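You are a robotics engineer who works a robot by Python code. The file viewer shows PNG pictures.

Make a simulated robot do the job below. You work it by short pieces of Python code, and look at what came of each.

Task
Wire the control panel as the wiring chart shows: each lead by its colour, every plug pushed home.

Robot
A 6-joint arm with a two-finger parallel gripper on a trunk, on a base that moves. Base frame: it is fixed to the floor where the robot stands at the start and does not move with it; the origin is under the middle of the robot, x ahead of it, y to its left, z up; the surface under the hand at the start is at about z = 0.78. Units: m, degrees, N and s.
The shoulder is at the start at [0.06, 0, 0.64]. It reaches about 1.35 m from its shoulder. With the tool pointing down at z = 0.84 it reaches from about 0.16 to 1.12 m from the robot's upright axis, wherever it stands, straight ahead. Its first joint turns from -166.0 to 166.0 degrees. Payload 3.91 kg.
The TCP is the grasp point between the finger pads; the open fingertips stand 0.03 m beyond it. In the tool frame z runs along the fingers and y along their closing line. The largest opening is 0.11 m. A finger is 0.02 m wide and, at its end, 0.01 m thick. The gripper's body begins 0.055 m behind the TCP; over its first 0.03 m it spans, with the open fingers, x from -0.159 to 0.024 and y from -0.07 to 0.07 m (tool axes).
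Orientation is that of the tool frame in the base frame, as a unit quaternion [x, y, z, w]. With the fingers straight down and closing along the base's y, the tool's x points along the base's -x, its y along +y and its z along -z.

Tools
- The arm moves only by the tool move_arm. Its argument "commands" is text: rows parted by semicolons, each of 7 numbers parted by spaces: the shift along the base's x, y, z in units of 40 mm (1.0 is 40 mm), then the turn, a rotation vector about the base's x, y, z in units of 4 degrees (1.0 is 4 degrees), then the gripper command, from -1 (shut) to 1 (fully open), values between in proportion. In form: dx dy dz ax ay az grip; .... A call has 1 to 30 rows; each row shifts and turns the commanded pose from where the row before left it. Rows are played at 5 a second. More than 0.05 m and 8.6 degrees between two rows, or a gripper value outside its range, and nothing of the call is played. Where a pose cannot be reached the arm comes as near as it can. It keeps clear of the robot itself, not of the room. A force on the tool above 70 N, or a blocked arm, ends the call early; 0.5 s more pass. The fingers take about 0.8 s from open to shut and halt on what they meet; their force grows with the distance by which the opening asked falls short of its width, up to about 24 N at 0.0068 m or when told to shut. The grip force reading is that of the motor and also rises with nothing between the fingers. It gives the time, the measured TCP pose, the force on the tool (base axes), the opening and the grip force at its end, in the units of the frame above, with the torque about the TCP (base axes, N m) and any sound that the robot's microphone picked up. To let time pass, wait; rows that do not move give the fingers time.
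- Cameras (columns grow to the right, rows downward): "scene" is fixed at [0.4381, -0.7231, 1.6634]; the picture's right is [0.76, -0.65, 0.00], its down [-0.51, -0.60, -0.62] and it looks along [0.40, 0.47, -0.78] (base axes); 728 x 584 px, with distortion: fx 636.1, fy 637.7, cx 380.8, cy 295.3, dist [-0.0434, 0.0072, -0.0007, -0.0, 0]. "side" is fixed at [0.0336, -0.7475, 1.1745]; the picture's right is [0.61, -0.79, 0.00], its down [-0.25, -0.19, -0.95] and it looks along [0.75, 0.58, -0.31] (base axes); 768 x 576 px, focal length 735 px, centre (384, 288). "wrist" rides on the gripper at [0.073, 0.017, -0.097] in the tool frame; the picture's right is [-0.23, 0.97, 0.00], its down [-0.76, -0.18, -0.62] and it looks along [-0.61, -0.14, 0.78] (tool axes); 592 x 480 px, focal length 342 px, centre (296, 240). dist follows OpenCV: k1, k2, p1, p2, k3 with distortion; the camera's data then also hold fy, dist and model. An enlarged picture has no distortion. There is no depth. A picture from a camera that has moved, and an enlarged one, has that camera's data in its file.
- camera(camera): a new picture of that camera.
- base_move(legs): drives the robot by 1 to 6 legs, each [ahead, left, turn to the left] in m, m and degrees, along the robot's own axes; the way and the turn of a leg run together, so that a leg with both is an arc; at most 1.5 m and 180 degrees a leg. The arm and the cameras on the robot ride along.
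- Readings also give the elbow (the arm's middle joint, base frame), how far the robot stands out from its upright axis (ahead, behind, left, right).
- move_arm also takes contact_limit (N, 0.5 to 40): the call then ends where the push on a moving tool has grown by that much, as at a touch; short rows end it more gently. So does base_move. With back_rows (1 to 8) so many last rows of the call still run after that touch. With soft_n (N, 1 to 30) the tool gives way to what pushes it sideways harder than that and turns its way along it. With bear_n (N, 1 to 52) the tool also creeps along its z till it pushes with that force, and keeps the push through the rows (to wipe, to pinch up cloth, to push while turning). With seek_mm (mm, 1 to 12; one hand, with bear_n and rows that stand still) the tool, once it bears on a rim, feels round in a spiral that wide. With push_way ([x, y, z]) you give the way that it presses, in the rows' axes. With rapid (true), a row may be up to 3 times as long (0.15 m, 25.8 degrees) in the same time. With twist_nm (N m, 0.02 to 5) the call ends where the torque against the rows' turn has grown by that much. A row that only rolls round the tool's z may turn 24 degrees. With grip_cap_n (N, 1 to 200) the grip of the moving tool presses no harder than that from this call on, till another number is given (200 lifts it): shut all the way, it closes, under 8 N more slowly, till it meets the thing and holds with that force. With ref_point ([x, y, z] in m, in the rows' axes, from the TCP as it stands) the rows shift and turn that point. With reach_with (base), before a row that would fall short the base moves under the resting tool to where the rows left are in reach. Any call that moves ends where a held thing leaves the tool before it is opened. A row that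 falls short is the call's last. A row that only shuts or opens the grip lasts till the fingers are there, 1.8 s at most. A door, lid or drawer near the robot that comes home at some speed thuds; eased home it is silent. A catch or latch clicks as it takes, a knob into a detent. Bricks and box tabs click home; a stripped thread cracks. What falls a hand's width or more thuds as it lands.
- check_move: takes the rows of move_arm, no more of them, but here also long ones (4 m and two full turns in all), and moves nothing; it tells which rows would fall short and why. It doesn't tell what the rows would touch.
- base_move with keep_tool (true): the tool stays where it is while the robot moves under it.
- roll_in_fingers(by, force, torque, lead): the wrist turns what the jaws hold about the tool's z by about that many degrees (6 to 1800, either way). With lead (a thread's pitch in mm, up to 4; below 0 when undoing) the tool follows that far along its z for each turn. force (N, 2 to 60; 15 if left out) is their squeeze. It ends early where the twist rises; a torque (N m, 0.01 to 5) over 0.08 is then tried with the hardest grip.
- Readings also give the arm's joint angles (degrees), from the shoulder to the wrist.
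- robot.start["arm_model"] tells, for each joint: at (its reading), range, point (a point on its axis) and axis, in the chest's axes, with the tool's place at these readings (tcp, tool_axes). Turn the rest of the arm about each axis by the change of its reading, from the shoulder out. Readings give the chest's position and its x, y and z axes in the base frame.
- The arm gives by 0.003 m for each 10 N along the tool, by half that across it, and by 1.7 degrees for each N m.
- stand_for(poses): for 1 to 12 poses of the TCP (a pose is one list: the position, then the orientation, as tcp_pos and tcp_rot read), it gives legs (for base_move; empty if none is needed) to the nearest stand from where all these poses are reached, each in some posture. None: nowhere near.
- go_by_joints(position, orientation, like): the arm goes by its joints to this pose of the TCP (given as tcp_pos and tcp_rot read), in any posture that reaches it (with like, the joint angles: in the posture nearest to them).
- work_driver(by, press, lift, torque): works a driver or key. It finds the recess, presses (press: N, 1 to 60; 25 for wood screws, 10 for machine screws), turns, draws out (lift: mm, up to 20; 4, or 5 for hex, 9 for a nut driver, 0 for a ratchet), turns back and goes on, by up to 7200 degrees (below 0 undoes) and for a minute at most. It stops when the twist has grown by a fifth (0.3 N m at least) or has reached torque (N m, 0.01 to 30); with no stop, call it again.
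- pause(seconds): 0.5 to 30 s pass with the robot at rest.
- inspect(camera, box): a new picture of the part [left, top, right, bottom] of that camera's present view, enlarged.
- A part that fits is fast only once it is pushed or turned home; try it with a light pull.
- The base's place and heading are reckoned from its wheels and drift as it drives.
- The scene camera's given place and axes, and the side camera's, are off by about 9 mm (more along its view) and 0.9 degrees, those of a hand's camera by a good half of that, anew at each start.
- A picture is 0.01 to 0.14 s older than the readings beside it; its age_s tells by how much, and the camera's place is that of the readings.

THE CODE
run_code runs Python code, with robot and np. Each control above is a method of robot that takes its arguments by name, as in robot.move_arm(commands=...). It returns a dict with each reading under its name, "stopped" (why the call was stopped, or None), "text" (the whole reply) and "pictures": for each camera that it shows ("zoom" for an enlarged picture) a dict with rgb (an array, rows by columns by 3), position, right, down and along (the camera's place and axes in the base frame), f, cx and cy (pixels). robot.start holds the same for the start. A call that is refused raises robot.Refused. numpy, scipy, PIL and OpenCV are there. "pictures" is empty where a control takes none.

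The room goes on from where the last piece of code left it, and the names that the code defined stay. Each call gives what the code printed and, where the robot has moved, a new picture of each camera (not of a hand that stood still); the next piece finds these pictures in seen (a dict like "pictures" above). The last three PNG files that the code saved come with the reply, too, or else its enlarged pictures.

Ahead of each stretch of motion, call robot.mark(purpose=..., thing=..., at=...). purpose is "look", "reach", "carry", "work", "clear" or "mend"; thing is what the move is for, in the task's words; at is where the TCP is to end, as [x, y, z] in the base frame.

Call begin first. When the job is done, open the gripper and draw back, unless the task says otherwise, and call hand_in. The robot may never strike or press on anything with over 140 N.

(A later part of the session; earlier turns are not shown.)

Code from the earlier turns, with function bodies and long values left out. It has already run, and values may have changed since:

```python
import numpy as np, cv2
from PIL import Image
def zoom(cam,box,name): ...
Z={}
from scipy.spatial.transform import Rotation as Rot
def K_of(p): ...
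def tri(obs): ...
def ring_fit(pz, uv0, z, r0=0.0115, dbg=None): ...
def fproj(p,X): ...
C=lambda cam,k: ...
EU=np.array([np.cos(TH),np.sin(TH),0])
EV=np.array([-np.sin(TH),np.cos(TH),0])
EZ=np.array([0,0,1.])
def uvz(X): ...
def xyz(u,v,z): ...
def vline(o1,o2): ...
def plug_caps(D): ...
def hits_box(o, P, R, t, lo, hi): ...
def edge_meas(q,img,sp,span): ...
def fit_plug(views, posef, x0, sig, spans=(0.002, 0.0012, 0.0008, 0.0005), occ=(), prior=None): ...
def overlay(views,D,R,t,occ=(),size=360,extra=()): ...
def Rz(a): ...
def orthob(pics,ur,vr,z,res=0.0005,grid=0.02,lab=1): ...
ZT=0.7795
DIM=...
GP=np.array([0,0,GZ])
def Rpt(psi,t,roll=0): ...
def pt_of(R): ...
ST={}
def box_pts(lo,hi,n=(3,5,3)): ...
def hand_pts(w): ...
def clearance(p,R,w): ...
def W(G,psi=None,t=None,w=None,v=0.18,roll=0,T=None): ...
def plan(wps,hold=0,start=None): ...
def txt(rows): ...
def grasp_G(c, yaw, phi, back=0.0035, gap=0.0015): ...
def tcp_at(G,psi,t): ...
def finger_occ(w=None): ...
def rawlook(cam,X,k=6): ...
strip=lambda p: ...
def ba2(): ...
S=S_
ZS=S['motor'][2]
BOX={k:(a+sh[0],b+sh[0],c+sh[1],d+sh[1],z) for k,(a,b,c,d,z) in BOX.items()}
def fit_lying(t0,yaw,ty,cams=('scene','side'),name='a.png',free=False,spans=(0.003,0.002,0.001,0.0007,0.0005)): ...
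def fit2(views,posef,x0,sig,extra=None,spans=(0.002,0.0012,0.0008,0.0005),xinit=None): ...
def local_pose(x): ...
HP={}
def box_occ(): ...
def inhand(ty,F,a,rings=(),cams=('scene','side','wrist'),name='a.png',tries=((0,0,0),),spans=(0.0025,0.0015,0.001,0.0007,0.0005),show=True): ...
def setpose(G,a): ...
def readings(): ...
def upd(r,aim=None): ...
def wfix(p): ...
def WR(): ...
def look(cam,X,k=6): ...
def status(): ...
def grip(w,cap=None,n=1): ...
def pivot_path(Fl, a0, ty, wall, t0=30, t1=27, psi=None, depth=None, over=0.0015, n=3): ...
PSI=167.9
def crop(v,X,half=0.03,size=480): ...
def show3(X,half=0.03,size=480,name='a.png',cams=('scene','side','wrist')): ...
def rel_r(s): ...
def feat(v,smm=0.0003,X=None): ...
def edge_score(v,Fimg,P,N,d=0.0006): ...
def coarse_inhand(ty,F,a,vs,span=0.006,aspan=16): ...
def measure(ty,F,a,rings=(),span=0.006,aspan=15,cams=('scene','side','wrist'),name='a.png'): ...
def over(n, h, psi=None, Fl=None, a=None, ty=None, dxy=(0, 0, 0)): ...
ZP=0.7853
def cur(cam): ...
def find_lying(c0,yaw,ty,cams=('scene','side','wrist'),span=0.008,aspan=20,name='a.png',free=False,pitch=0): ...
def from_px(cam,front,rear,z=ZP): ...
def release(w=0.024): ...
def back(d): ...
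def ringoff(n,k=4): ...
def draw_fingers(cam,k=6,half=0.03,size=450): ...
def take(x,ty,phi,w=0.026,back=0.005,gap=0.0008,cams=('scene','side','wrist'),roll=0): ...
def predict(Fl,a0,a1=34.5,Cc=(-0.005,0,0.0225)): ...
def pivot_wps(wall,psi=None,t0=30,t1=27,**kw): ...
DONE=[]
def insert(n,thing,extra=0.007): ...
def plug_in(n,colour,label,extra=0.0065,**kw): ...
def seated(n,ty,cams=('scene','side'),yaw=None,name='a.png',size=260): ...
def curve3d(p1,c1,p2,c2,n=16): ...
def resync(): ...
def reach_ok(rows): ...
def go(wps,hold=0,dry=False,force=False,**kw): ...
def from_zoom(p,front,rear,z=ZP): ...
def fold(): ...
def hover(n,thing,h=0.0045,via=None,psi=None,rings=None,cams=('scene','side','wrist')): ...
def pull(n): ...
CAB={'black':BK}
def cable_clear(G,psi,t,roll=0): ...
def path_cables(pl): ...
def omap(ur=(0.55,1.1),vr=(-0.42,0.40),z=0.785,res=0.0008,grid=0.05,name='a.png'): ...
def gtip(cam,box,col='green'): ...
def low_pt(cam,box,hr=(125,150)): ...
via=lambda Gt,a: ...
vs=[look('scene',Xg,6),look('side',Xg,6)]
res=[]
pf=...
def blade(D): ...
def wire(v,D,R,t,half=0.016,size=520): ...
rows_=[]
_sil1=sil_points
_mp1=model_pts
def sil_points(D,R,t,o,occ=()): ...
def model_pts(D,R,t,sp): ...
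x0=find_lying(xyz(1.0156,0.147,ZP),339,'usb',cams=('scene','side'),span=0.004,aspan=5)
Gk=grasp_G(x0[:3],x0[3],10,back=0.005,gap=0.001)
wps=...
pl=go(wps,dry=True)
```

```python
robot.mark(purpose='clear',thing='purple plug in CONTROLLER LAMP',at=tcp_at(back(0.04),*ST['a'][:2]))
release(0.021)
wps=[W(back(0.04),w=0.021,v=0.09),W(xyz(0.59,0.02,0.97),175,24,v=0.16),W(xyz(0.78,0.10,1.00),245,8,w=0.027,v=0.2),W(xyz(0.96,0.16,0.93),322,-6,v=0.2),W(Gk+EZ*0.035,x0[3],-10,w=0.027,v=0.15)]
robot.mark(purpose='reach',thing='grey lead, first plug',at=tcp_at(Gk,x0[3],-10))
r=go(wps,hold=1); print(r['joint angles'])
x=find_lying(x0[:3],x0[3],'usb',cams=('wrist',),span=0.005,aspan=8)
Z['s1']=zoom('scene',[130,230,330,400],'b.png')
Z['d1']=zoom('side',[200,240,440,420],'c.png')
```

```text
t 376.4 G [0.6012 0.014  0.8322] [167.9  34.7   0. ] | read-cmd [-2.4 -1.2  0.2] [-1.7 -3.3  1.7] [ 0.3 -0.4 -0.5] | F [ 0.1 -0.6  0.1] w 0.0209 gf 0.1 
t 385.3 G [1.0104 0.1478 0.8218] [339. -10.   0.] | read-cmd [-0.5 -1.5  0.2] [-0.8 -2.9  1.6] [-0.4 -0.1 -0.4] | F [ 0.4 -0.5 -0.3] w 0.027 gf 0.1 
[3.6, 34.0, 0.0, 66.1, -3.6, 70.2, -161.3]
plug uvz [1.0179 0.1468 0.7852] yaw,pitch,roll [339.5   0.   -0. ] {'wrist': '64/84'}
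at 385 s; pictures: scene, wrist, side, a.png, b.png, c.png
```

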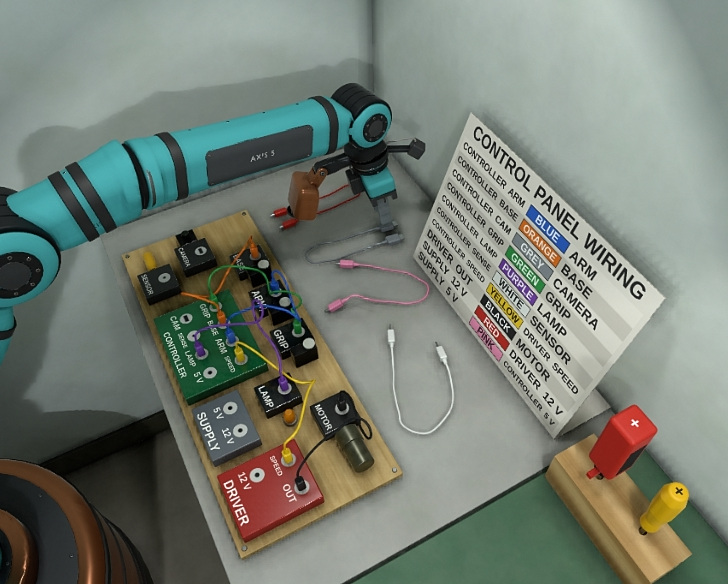

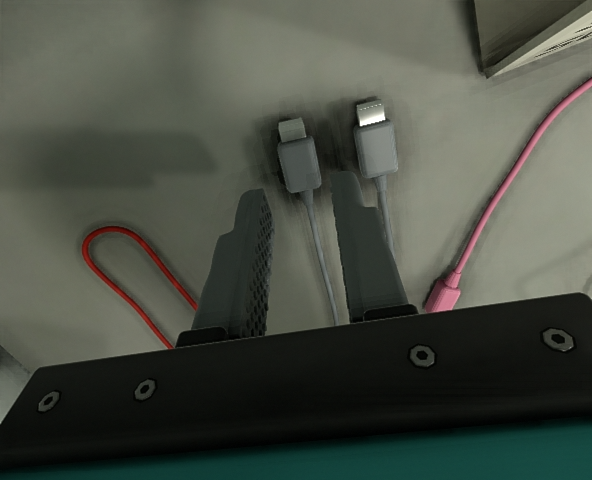

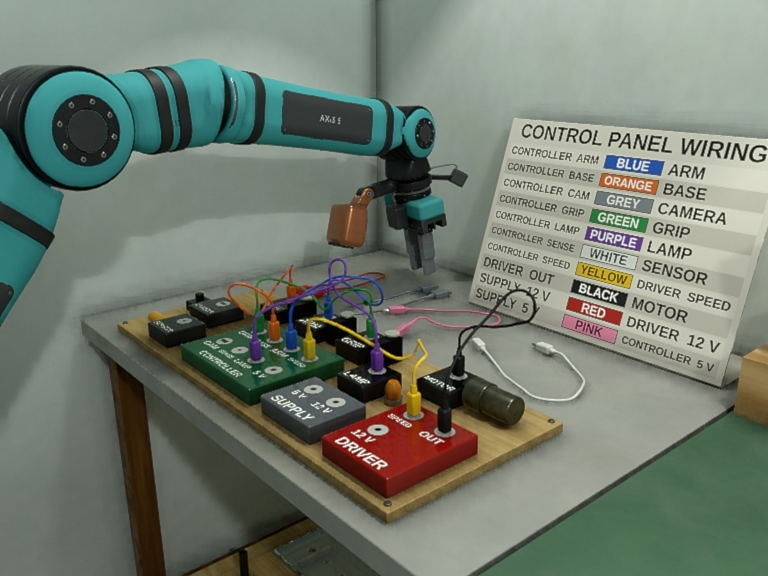

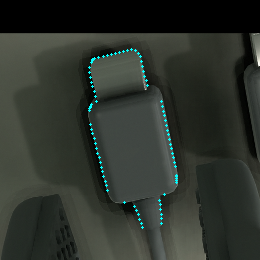

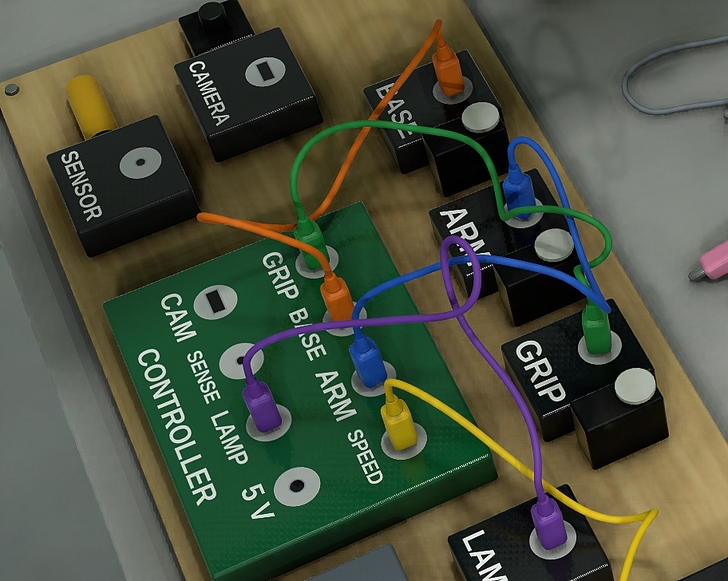

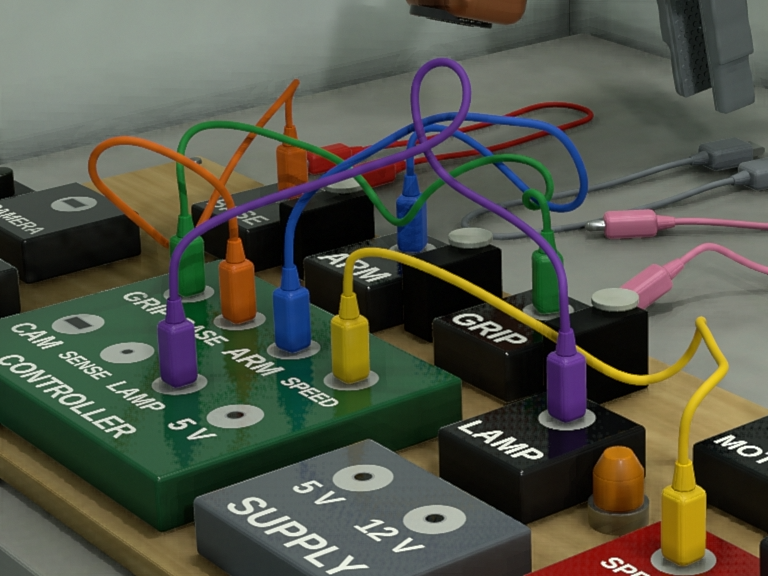

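```python
s1,d1=C('scene','s1'),C('side','d1')
CAB['purple']=curve3d(s1,[(250,382),(248,355),(275,333),(330,325),(400,320),(455,313),(476,290),(472,255),(455,239),(445,265),(455,305),(480,350),(520,400),(537,450),(541,500)],d1,[(175,298),(175,255),(200,222),(270,197),(350,172),(425,145),(462,118),(463,80),(440,62),(417,90),(425,145),(470,195),(530,230),(560,270),(565,330)],n=22)
print(np.round(uvz(CAB['purple']),3).tolist())
xm=(2*x+x0)/3; xm[2]=ZP; xm[4:]=0
take(xm,'usb',10,w=0.027,gap=0.0012)
print(ST['r']['grip_width'])
```

```text
[[0.605, 0.012, 0.849], [0.608, 0.016, 0.863], [0.614, 0.008, 0.876], [0.627, 0.008, 0.879], [0.637, 0.0, 0.884], [0.65, -0.007, 0.888], [0.664, -0.017, 0.892], [0.674, -0.026, 0.898], [0.686, -0.033, 0.902], [0.696, -0.041, 0.91], [0.705, -0.038, 0.915], [0.708, -0.03, 0.927], [0.706, -0.014, 0.922], [0.697, -0.021, 0.914], [0.696, -0.026, 0.9], [0.697, -0.039, 0.893], [0.699, -0.052, 0.885], [0.702, -0.066, 0.881], [0.704, -0.08, 0.878], [0.703, -0.092, 0.872], [0.7, -0.103, 0.864], [0.697, -0.108, 0.849]]
t 386.6 G [1.0121 0.1476 0.7872] [339.3 -10.    0. ] | read-cmd [-2.1 -3.2  1.1] [-2.  -2.8  0.9] [-0.3  0.1 -0.4] | F [-0.8  0.8  0.4] w 0.027 gf 0.1 
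t 388.2 G [1.0121 0.1476 0.7872] [339.3 -10.    0. ] | read-cmd [-2.7 -2.8  0.5] [-1.6 -2.7  0.8] [-0.3 -0.1 -0.5] | F [ 0.2 -0.   0.1] w 0.0177 gf 7.2 
  expected F [16.9  0.  30.1]
  inhand F [18.22 -0.41 31.1 ] a,yaw,roll [79.1 -0.7  0.2] dp [-3.03 -0.11  0.27] {'scene': '27/28', 'side': '24/25', 'wrist': '48/63'} sd [0.2  0.45] 0.28
  tip uvz [1.0374 0.1438 0.7846] axis [ 0.991  -0.133  -0.0158] finger gap mm 8.3 g 19.0
0.0177
at 388 s; pictures: scene, wrist, side, a.png
```

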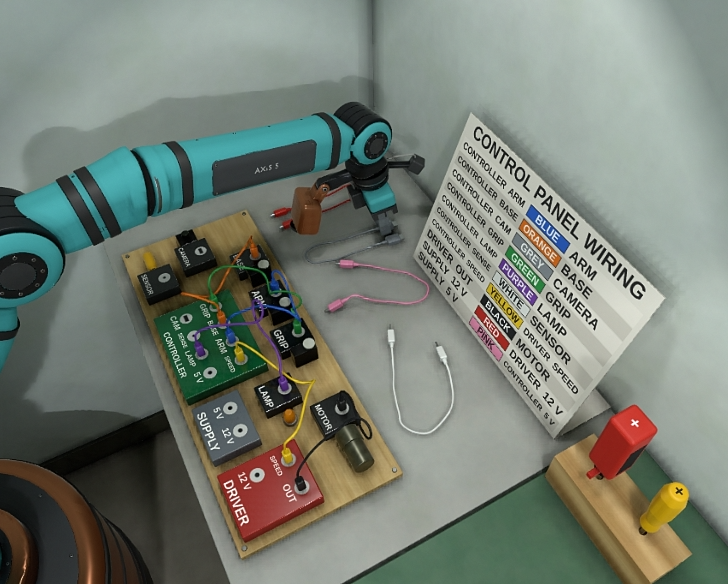

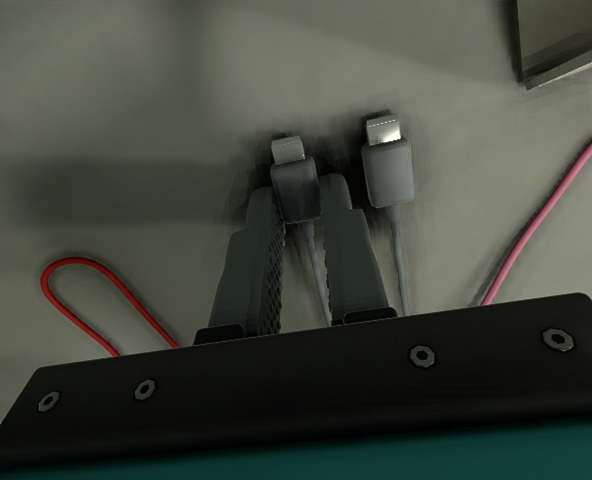

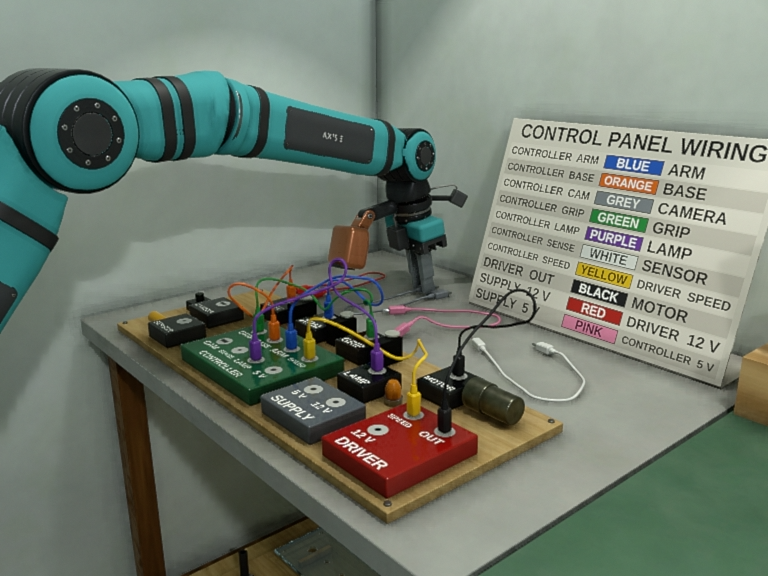

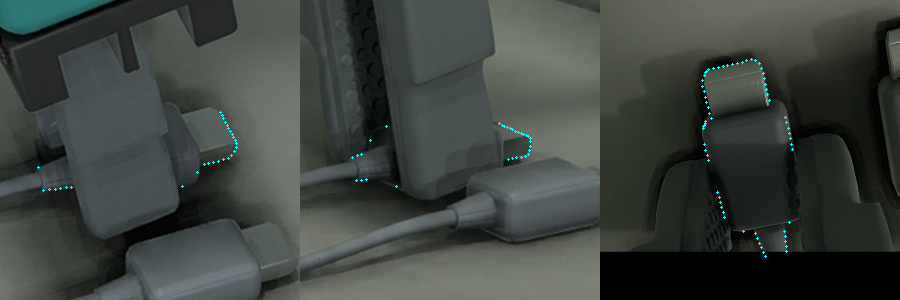

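```python
wps=[W(ST['G']+EZ*0.03,None,-9,v=0.08),W(xyz(0.975,0.16,0.98),305,-2,v=0.18),W(xyz(0.93,0.17,1.125),250,8,v=0.16),W(xyz(0.83,0.165,1.135),PSI,24,v=0.12)]
pl=go(wps,dry=True); print(path_cables(pl))
robot.mark(purpose='carry',thing='grey lead to CAMERA',at=tcp_at(wps[-1]['G'],PSI,24))
r=go(wps,hold=3)
Image.fromarray(np.zeros((4,4,3),np.uint8)).save('z.png')
```

```text
36 rows {'finger': (0.0082, 'table'), 'body': (0.0462, 'chart'), 'copper': (0.0662, 'table'), 'cam': (0.0429, 'chart'), 'wrist': (0.0743, 'chart')} every row is in reach
{}
t 396.7 G [0.83  0.165 1.135] [167.9  24.    0. ] | read-cmd [-1.5 -0.7  0.1] [-0.9 -2.2  0.4] [ 0.5 -0.2 -0.2] | F [-0.   0.3 -0.3] w 0.0177 gf 6.7
at 397 s; pictures: scene, wrist, side
```

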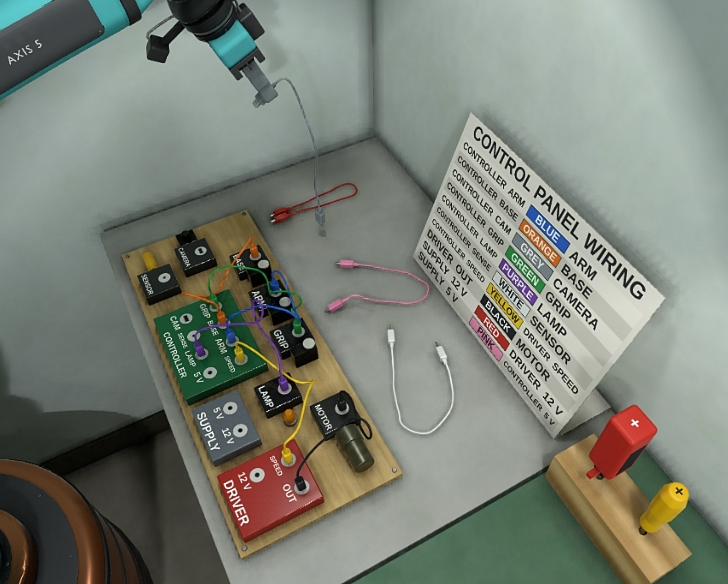

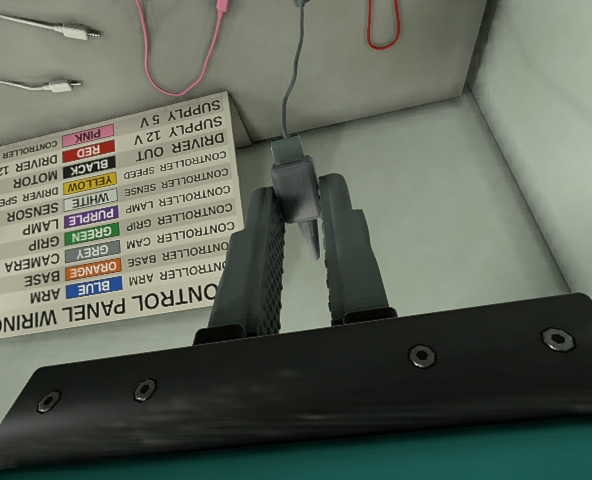

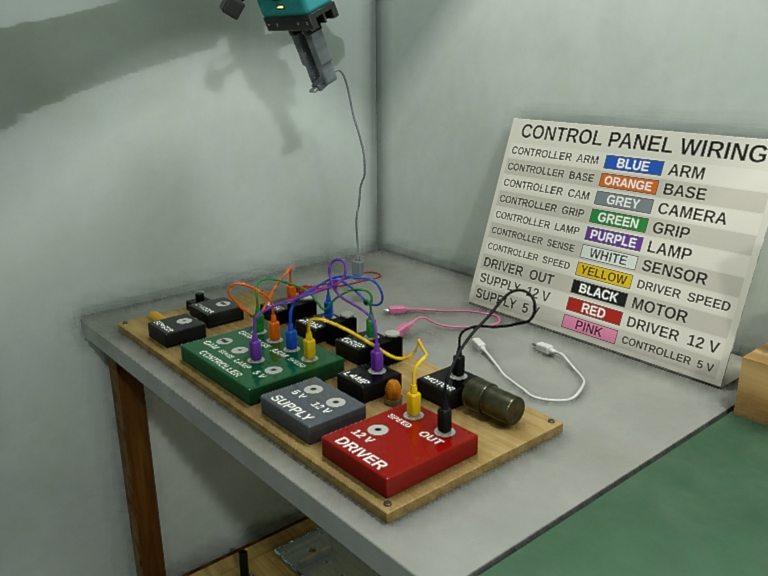

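```python
Z['s1']=zoom('scene',[250,165,380,269],'a.png')
Z['d1']=zoom('side',[290,220,418,316],'b.png')
```

```text
at 398 s; pictures: a.png, b.png
```

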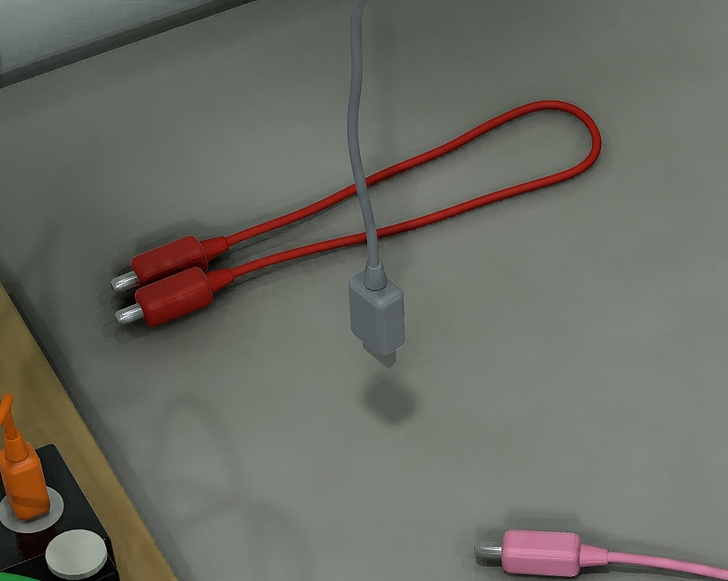

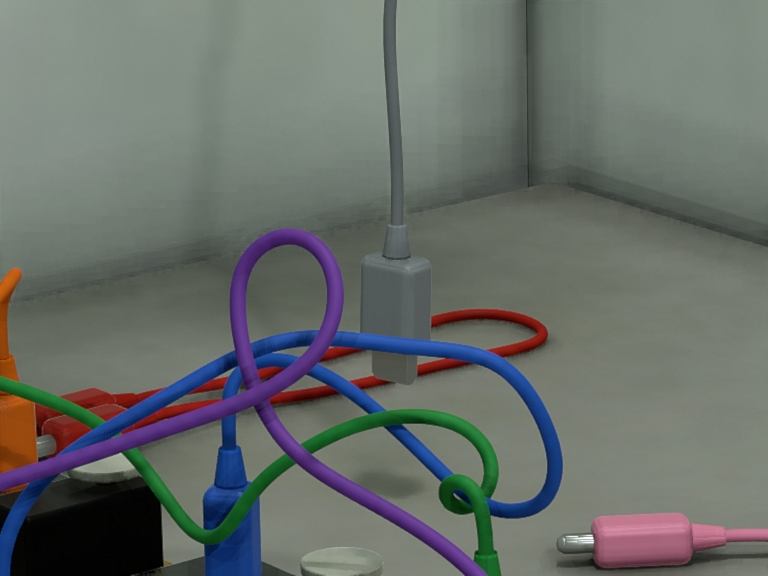

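```python
s1,d1=C('scene','s1'),C('side','d1'); s1['name']='scene'; d1['name']='side'
X=tri([(s1,(377,313)),(d1,(396,303))])[0]; print(uvz(X),uvz(X-ST['G']))
Rd=Rot.from_euler('y',90,degrees=True).as_matrix()
pf=lambda x,v:(DIM['usb'],Rot.from_rotvec([x[4],x[5],0],degrees=True).as_matrix()@Rz(x[3])@Rd,x[:3],[])
best=None
for yw in (160,175,190,205):
    y,info=fit2([s1,d1],pf,np.r_[X,yw,0,0],[.003,.003,.003,15,5,5],spans=(0.002,0.001,0.0007,0.0005))
    print(yw,uvz(y[:3]),np.round(y[3:],1),info['per'])
    if best is None or info['inl']>best[1]: best=(y,info['inl'])
y=best[0]
Image.fromarray(np.hstack([overlay([v],*pf(y,v)[:3],size=300) for v in (s1,d1)])).save('a.png')
```

```text
[0.8862 0.1758 0.8357] [ 0.0562  0.0108 -0.2993]
160 [0.8865 0.1764 0.8357] [181.7   1.5   1.2] {'scene': '64/66', 'side': '76/76'}
175 [0.8865 0.1764 0.8356] [182.2   1.6   1.2] {'scene': '65/66', 'side': '76/76'}
190 [0.8865 0.1764 0.8357] [182.5   1.5   1.2] {'scene': '66/66', 'side': '76/76'}
205 [0.8865 0.1764 0.8357] [183.    1.4   1.3] {'scene': '66/66', 'side': '76/76'}
at 398 s; pictures: a.png
```

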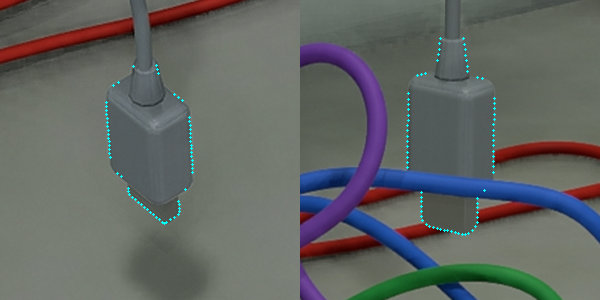

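```python
HP['dp']=np.zeros(3)
x=inhand('usb',HP['Fl'],HP['a'],cams=('wrist',),spans=(0.001,0.0007,0.0005),name='b.png'); HP['dp']=np.zeros(3)
wall=xyz(BOX['camb'][1],0.229,ZS)
pw_,pv,h=pivot_wps(wall,t0=31,t1=27)
print([ (uvz(q['G']).round(4).tolist(),round(float(q['t']),1)) for q in pw_])
wps=[W(xyz(0.792,0.156,1.104),PSI,26,v=0.05),W(xyz(0.83,0.166,1.06),PSI,28,v=0.07),W(xyz(0.86,0.19,0.98),PSI,30,v=0.12),W(xyz(0.80,0.228,0.90),PSI,31,v=0.14),W(pv[0][0]-h*0.008+EZ*0.024,PSI,31,v=0.12)]+pw_
pl=go(wps,dry=True); print(path_cables(pl))
```

```text
inhand F [17.61 -0.47 31.95] a,yaw,roll [80.2 -0.3  0.3] dp [0. 0. 0.] {'wrist': '42/54'} sd [0.47 1.14] 2.55
  tip uvz [0.8087 0.1644 1.1163] axis [-0.8313 -0.0084 -0.5558] finger gap mm 7.8 g 18.5
[([0.7178, 0.2291, 0.8278], 31.0), ([0.7138, 0.2291, 0.8278], 31.0), ([0.7071, 0.229, 0.8322], 29.7), ([0.6995, 0.229, 0.8346], 28.3), ([0.6915, 0.229, 0.8349], 27.0)]
31 rows {'finger': (0.0117, 'camb'), 'body': (0.0592, 'lens'), 'copper': (0.1424, 'sv3'), 'cam': (0.0699, 'sens'), 'wrist': (0.1172, 'left')} every row is in reach
{}
at 398 s; pictures: scene, wrist, side, b.png
```

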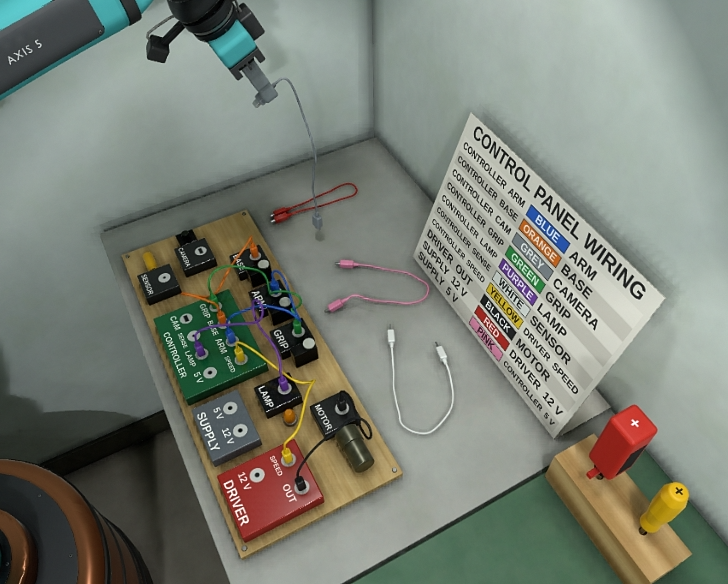

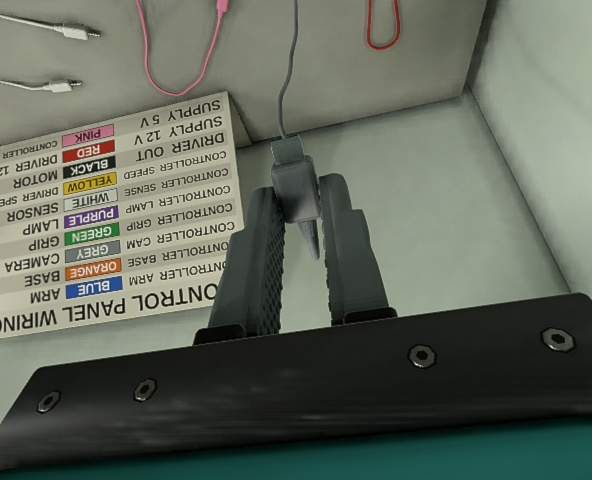

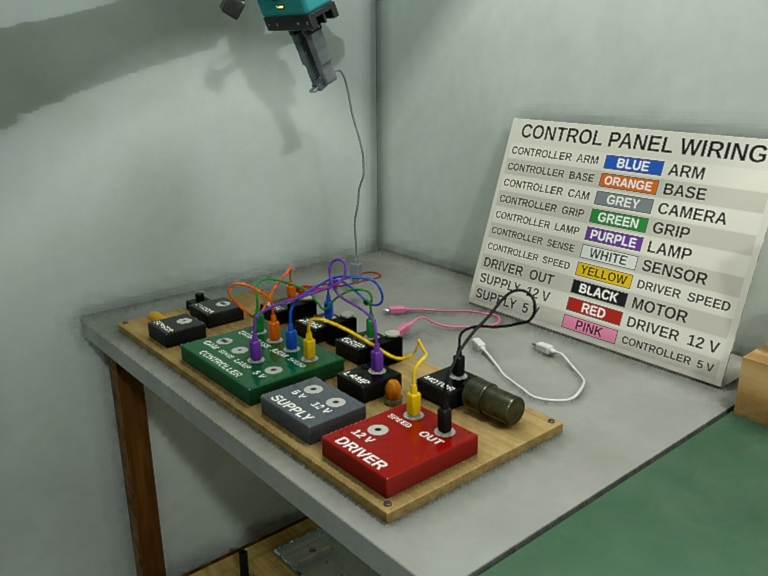

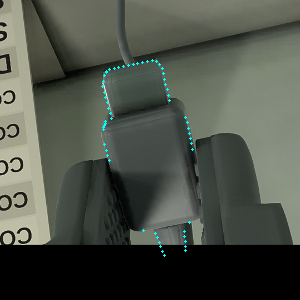

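```python
HP['Fl']=np.array([0.0181,-0.0004,0.0311]); HP['a']=79.5
pw_,pv,h=pivot_wps(wall,t0=31,t1=28)
wps=[W(xyz(0.792,0.156,1.104),PSI,26,v=0.05),W(xyz(0.83,0.166,1.06),PSI,28,v=0.07),W(xyz(0.86,0.19,0.98),PSI,30,v=0.12),W(xyz(0.80,0.228,0.90),PSI,31,v=0.14),W(pv[0][0]-h*0.008+EZ*0.024,PSI,31,v=0.12)]+pw_
robot.mark(purpose='carry',thing='grey plug, tipped upright at the camera box edge',at=tcp_at(pw_[-1]['G'],PSI,28))
r=go(wps)
Fp,ap=predict(HP['Fl'],HP['a'],33); measure('usb',Fp,ap,['camera'],span=0.004,aspan=10)
```

```text
t 405.5 G [0.6927 0.229  0.8352] [167.9  28.    0. ] | read-cmd [-1.8 -0.5  0.3] [-1.  -0.9  1.3] [ 0.2  0.1 -0.5] | F [ 2.5 -0.2  0.4] w 0.0177 gf 7.4 
  coarse [((25.7), (7.0), (43.3), 30.5), ((23.8), (7.0), (44.0), 28.0), ((22.1), (7.7), (43.3), 33.0)]
  ring camera [ 1.68 -0.37  0.  ] 10.54 90 True
  inhand F [ 5.8   0.26 43.42] a,yaw,roll [28.7  0.3 -0.4] dp [-0.66  0.24 -0.82] {'scene': '19/20', 'side': '13/16', 'wrist': '32/34'} sd [0.25 0.49] 0.3
  tip uvz [0.6953 0.2296 0.806 ] axis [-0.0122  0.0054 -0.9999] finger gap mm 9.8 g 18.8
at 405 s; pictures: scene, wrist, side, a.png
```

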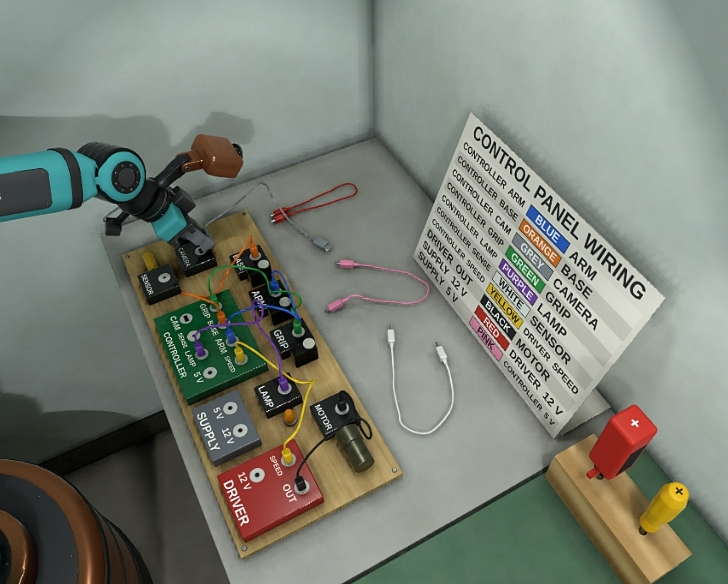

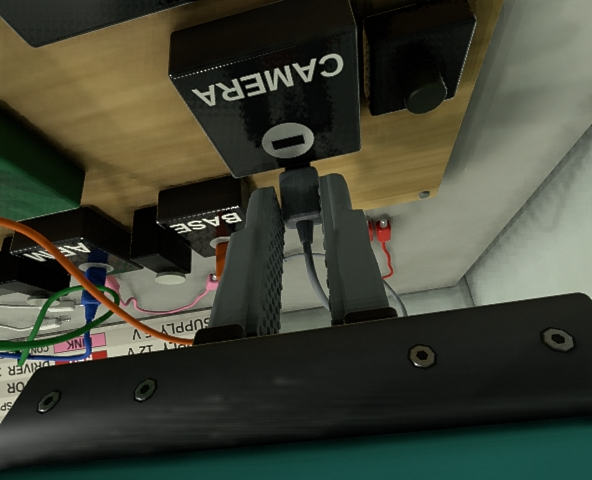

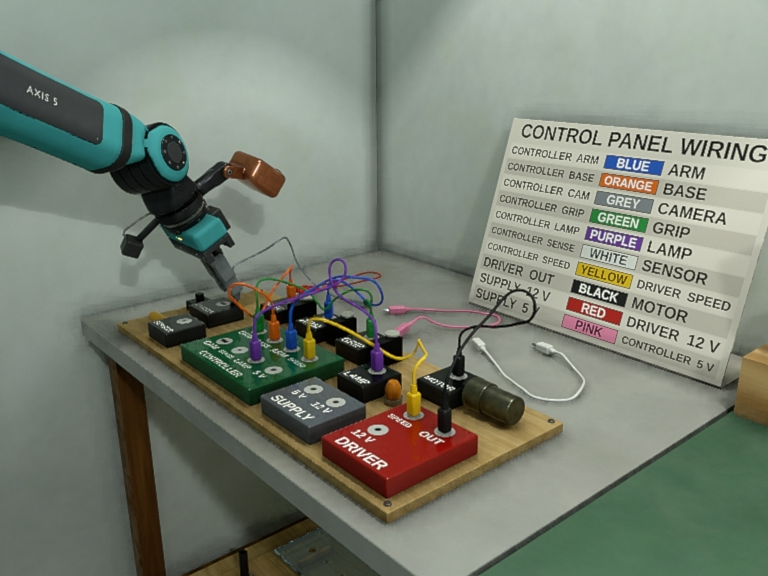

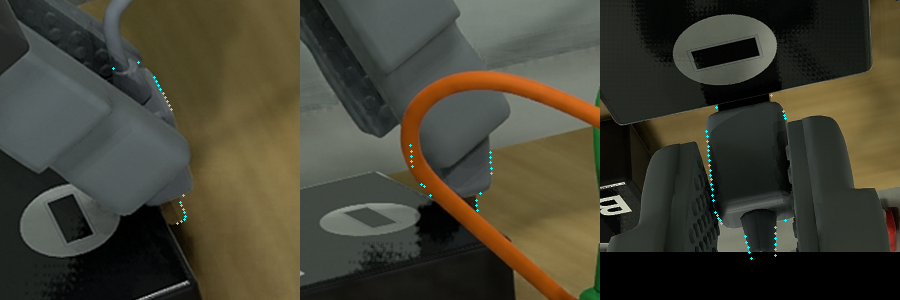

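```python
def slot_dir(n,name='b.png'):
    v=look('wrist',S[n],5); u,c,rr,med,k=ring_fit(v,fproj(v,S[n]),ZS,r0=0.0105); c=uvz(c)
    im=orthob([v],(c[0]-0.009,c[0]+0.009),(c[1]-0.009,c[1]+0.009),ZS,res=0.00004,grid=0)
    g=cv2.GaussianBlur(im.mean(2).astype(np.float32),(0,0),2); th=0.5*np.median(g[30:90,150:300])
    m=(g<th).astype(np.uint8); _,lab=cv2.connectedComponents(m); m=(lab==lab[225,225]).astype(np.uint8)
    xs=np.arange(90,360,3); top=np.array([np.nonzero(m[:,x_])[0].min() for x_ in xs]); bot=np.array([np.nonzero(m[:,x_])[0].max() for x_ in xs])
    st,sb=np.polyfit(xs,top,1),np.polyfit(xs,bot,1); ys,xx=np.nonzero(m)
    ang=-np.degrees(np.arctan((st[0]+sb[0])/2))
    print(n,'slot angle ccw',round(ang,2),np.round(-np.degrees([st[0],sb[0]]),2),'size',round((bot-top).mean()*0.04,2),round((xx.max()-xx.min())*0.04,2),'centre off ring mm',round((225-ys.mean())*0.04,2),round((225-xx.mean())*0.04,2))
    if name: Image.fromarray(np.clip(im*1.8,0,255).astype(np.uint8)).save(name)
    return ang
ang=slot_dir('camera')
print('board heading',np.degrees(np.arctan2(-EU[1],-EU[0])),'plug y axis',np.degrees(np.arctan2(HP['Rw'][1,1],HP['Rw'][0,1])),'EV',np.degrees(np.arctan2(EV[1],EV[0])))
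```

```text
camera slot angle ccw 0.87 [0.99 0.75] size 5.56 13.2 centre off ring mm 0.49 -0.02
board heading 167.7 plug y axis 78.29482934991432 EV 77.7
at 405 s; pictures: b.png
```

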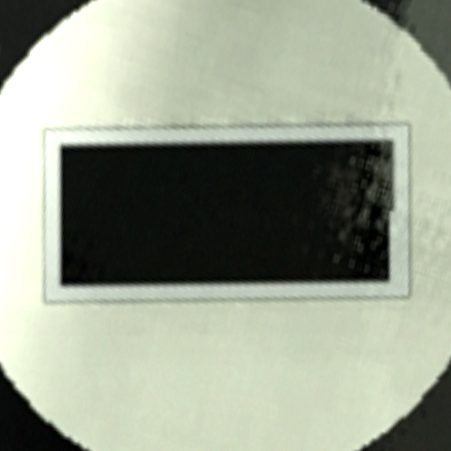

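```python
e=hover('camera','grey plug to CAMERA',psi=168.2)
vs=HP['vs']; Image.fromarray(np.hstack([crop(v,S['camera']+EZ*0.008,0.02,420) for v in vs])).save('b.png')
print('plug y',np.degrees(np.arctan2(HP['Rw'][1,1],HP['Rw'][0,1])))
```

```text
t 406.9 G [0.6713 0.2289 0.846 ] [168.2  29.4   0. ] | read-cmd [-1.1 -1.8 -0.7] [-0.3 -2.2  0.2] [-0.1 -0.2 -0.3] | F [-0.5 -0.8 -0.1] w 0.0168 gf 24.0 
  ring camera [1.39 0.22 0.  ] 10.56 72 True
  inhand F [ 4.94  0.14 43.48] a,yaw,roll [27.4  0.1  0.8] dp [-0.69 -0.29 -0.49] {'scene': '28/29', 'side': '34/38', 'wrist': '40/43'} sd [0.25 0.56] 0.2
  tip uvz [0.6757 0.2289 0.8176] axis [ 0.0352  0.0029 -0.9994] finger gap mm 9.6 g 18.5
tip-socket [ 0.44 -0.37  4.39] F moved [-0.9 -0.1  0.1]
plug y 77.39050051460991
at 407 s; pictures: scene, wrist, side, a.png, b.png
```

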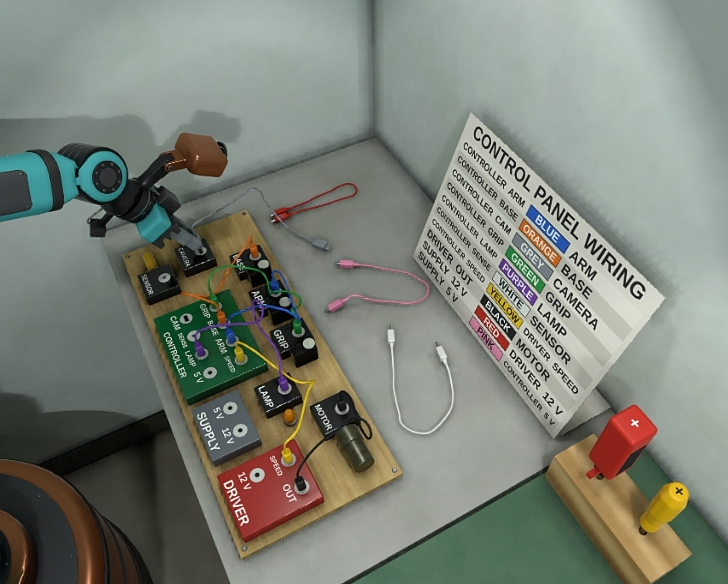

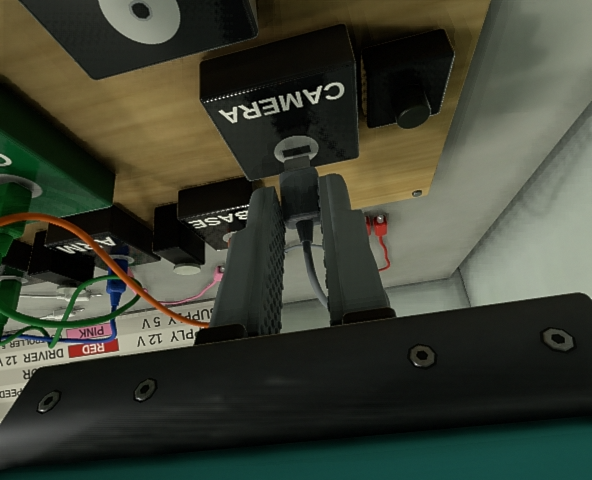

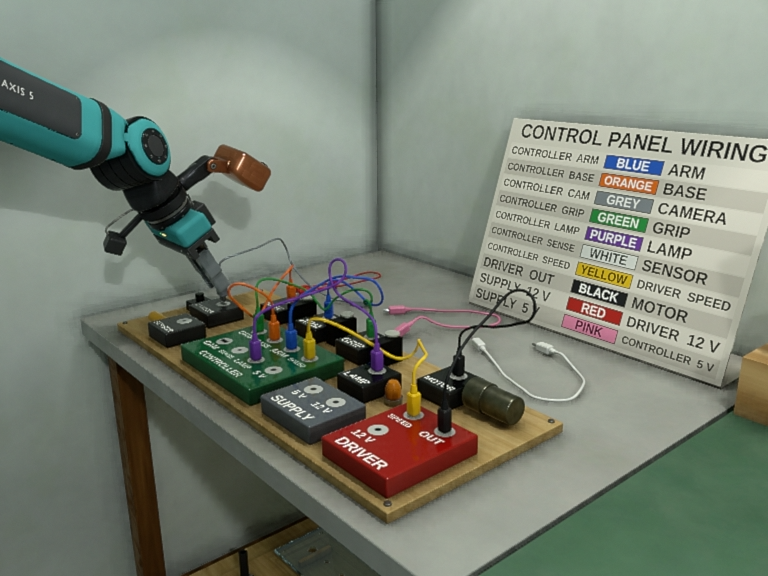

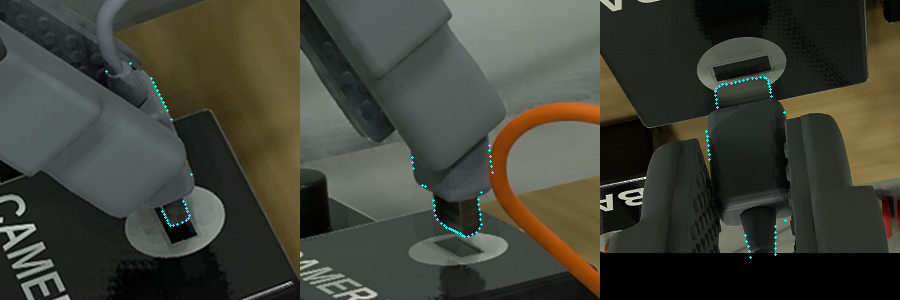

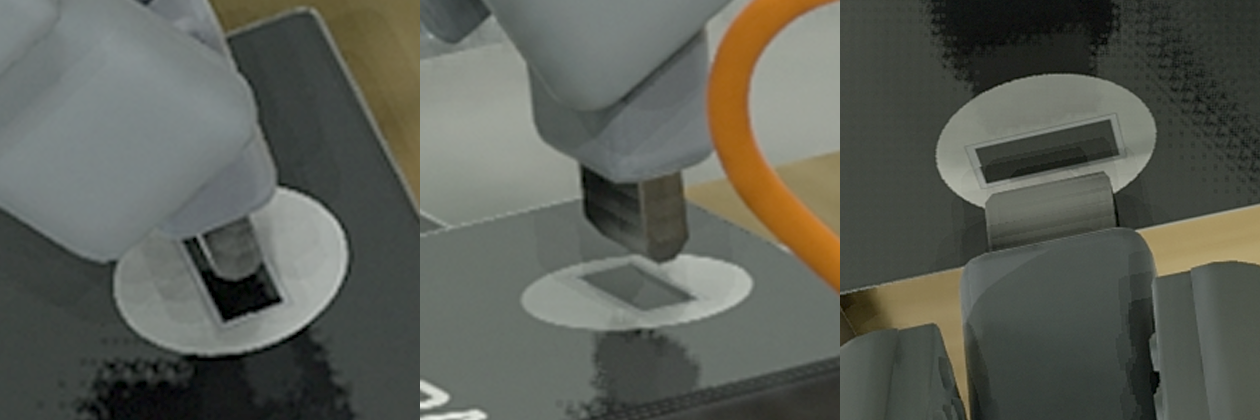

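```python
def insert2(n,thing,psi,t,extra=0.0062):
    fold(); lp=DIM[HP['ty']]['lp']; G0=S[n]-Rpt(psi,t)@(HP['tipl']-GP); Gh=G0-EZ*lp; HP['Gh']=Gh
    robot.mark(purpose='work',thing=thing,at=tcp_at(Gh,psi,t))
    r=go([W(G0+EZ*0.0018,psi,t,T=0.6),W(Gh-EZ*extra,v=0.014)],hold=2)
    if 'snap' in r['text'] or 'click' in r['text']: r=pull(n)
    show3(S[n]+EZ*0.008,0.022,300,'b.png')
    return r
r=insert2('camera','grey plug into CAMERA',168.7,27.8); print(DONE)
```

```text
t 409.7 G [0.671  0.229  0.8255] [168.7  27.8   0. ] | read-cmd [ 1.2 -1.2  7.2] [-0.4 -1.9  8.6] [-0.1  0.4 -0.4] | F [ 1.5 -0.8 13.2] w 0.0168 gf 24.5 
    heard: snap
t 410.8 G [0.671  0.229  0.8331] [168.7  27.8   0. ] | read-cmd [0.2 0.7 0.6] [-0.1 -1.9  1.1] [-0.  -0.1 -0.5] | F [ 2.  -0.1 -1.1] w 0.0168 gf 24.0 
t 411.7 G [0.671  0.229  0.8338] [168.7  27.8   0. ] | read-cmd [ 0.3 -0.9 -0.7] [-0.1 -1.8  0.5] [-0.1 -0.2 -0.5] | F [ 1.8  0.2 -5. ] w 0.0168 gf 24.3 
HOLDS camera
['drvout', 'motor', 'cspeed', 'drvspeed', 'base', 'cbase', 'arm', 'carm', 'grip', 'cgrip', 'lamp', 'clamp', 'camera']
at 412 s; pictures: scene, wrist, side, b.png
```

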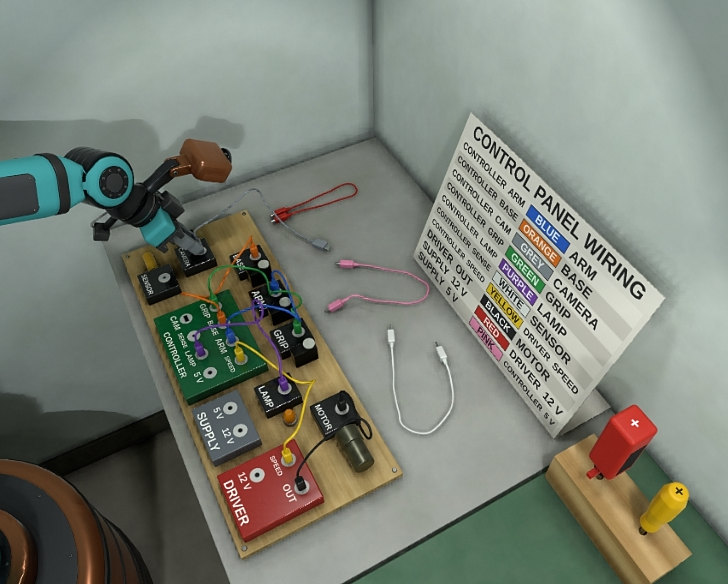

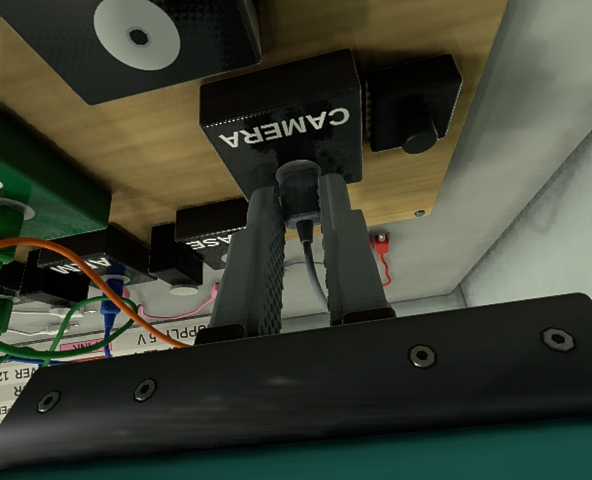

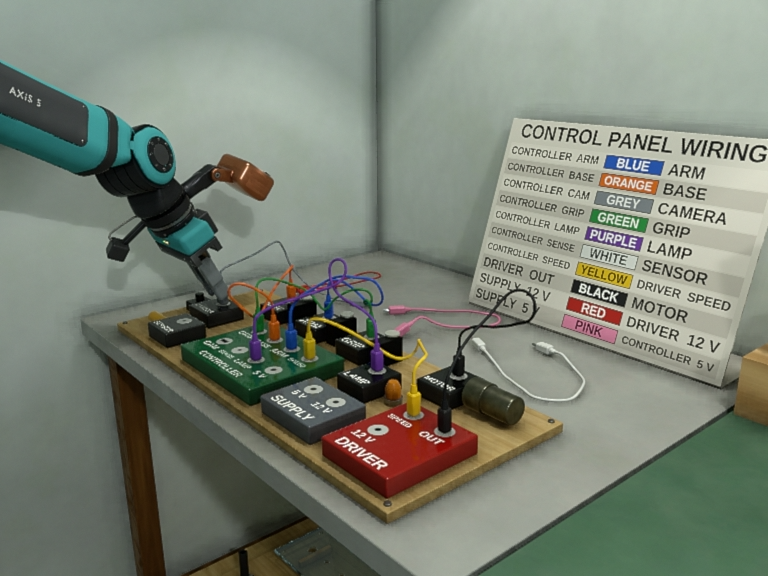

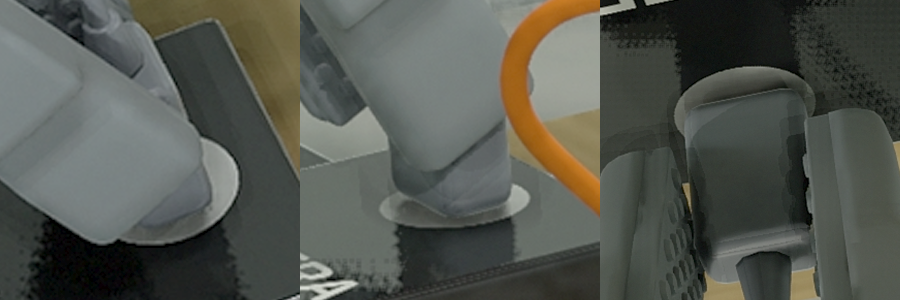

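```python
c0,yaw=from_px('scene',(327,246),(314,241)); print(uvz(c0),yaw)
x0=find_lying(c0,yaw,'usb',cams=('scene',),free=False)
Z['s1']=zoom('scene',[230,175,370,287],'b.png')
v=look('side',x0[:3],6); Image.fromarray(crop(v,x0[:3],0.04,400)).save('c.png')
for ph in (0,5,10):
    Gk=grasp_G(x0[:3],x0[3],ph,back=0.005,gap=0.001); R=Rpt(x0[3],-ph)
    print(ph,uvz(Gk),clearance(Gk-R@GP,R,0.028),cable_clear(Gk,x0[3],-ph))
```

```text
[0.8842 0.1662 0.7853] 292.17972873459854
plug uvz [0.8823 0.1654 0.7853] yaw,pitch,roll [290.6   0.   -0. ] {'scene': '75/76'}
0 [0.8796 0.1696 0.7853] {'finger': (0.001, 'table'), 'body': (0.0504, 'sv3'), 'copper': (0.0723, 'board'), 'cam': (0.12, 'table'), 'wrist': (0.1334, 'sv3')} {}
5 [0.8796 0.1696 0.7862] {'finger': (0.001, 'table'), 'body': (0.0486, 'sv3'), 'copper': (0.0598, 'board'), 'cam': (0.1277, 'table'), 'wrist': (0.1317, 'sv3')} {}
10 [0.8796 0.1696 0.787 ] {'finger': (0.001, 'table'), 'body': (0.0474, 'sv3'), 'copper': (0.0467, 'board'), 'cam': (0.1343, 'table'), 'wrist': (0.1296, 'sv3')} {}
at 412 s; pictures: a.png, b.png, c.png
```

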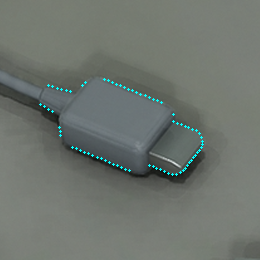

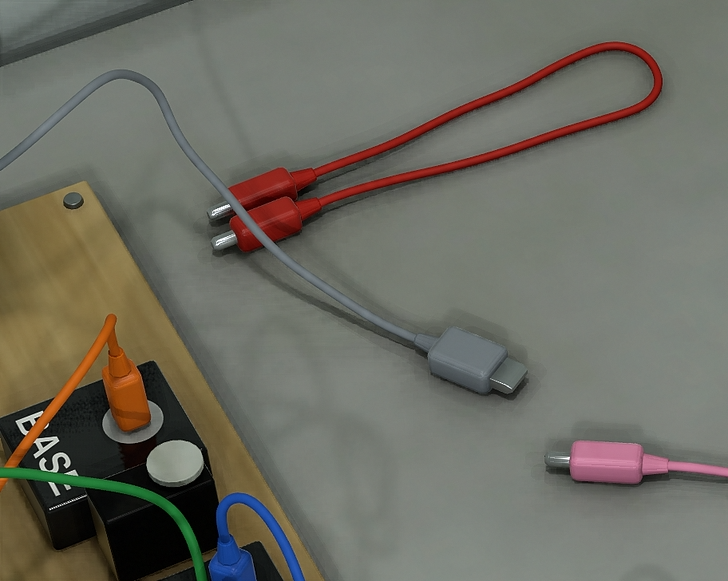

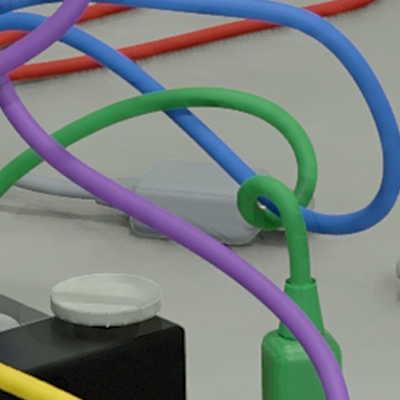

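```python
Gk=grasp_G(x0[:3],x0[3],4,back=0.005,gap=0.001)
robot.mark(purpose='clear',thing='grey plug in CAMERA',at=tcp_at(back(0.04),*ST['a'][:2]))
release(0.027)
wps=[W(back(0.04),v=0.09),W(xyz(0.69,0.20,0.95),190,18,v=0.14),W(xyz(0.85,0.165,0.93),262,2,v=0.16),W(Gk+EZ*0.035,x0[3],-4,w=0.027,v=0.12)]
pl=go(wps,dry=True); print(path_cables(pl))
robot.mark(purpose='reach',thing='grey lead, second plug',at=tcp_at(Gk,x0[3],-4))
r=go(wps,hold=1)
x=find_lying(x0[:3],x0[3],'usb',cams=('wrist',),span=0.005,aspan=8)
```

```text
t 412.5 G [0.671  0.229  0.8328] [168.7  27.8   0. ] | read-cmd [-0.7 -1.2  1.9] [-0.1 -2.2  3.7] [-0.1 -0.2 -0.4] | F [ 1.   0.3 -0.3] w 0.0268 gf 0.1 
26 rows {'finger': (0.0089, 'lens'), 'body': (0.0776, 'sv3'), 'copper': (0.0969, 'camb'), 'cam': (0.0901, 'sens'), 'wrist': (0.12, 'left')} every row is in reach
{}
t 418.1 G [0.8796 0.1696 0.821 ] [290.6  -4.    0. ] | read-cmd [ 0.3 -1.1  2.6] [-0.7 -2.7  3.9] [-0.4 -0.1 -0.3] | F [-0.5 -0.1 -0.1] w 0.0268 gf 0.1 
plug uvz [0.8849 0.164  0.7853] yaw,pitch,roll [291.1  -0.   -0. ] {'wrist': '69/83'}
at 418 s; pictures: scene, wrist, side, a.png
```

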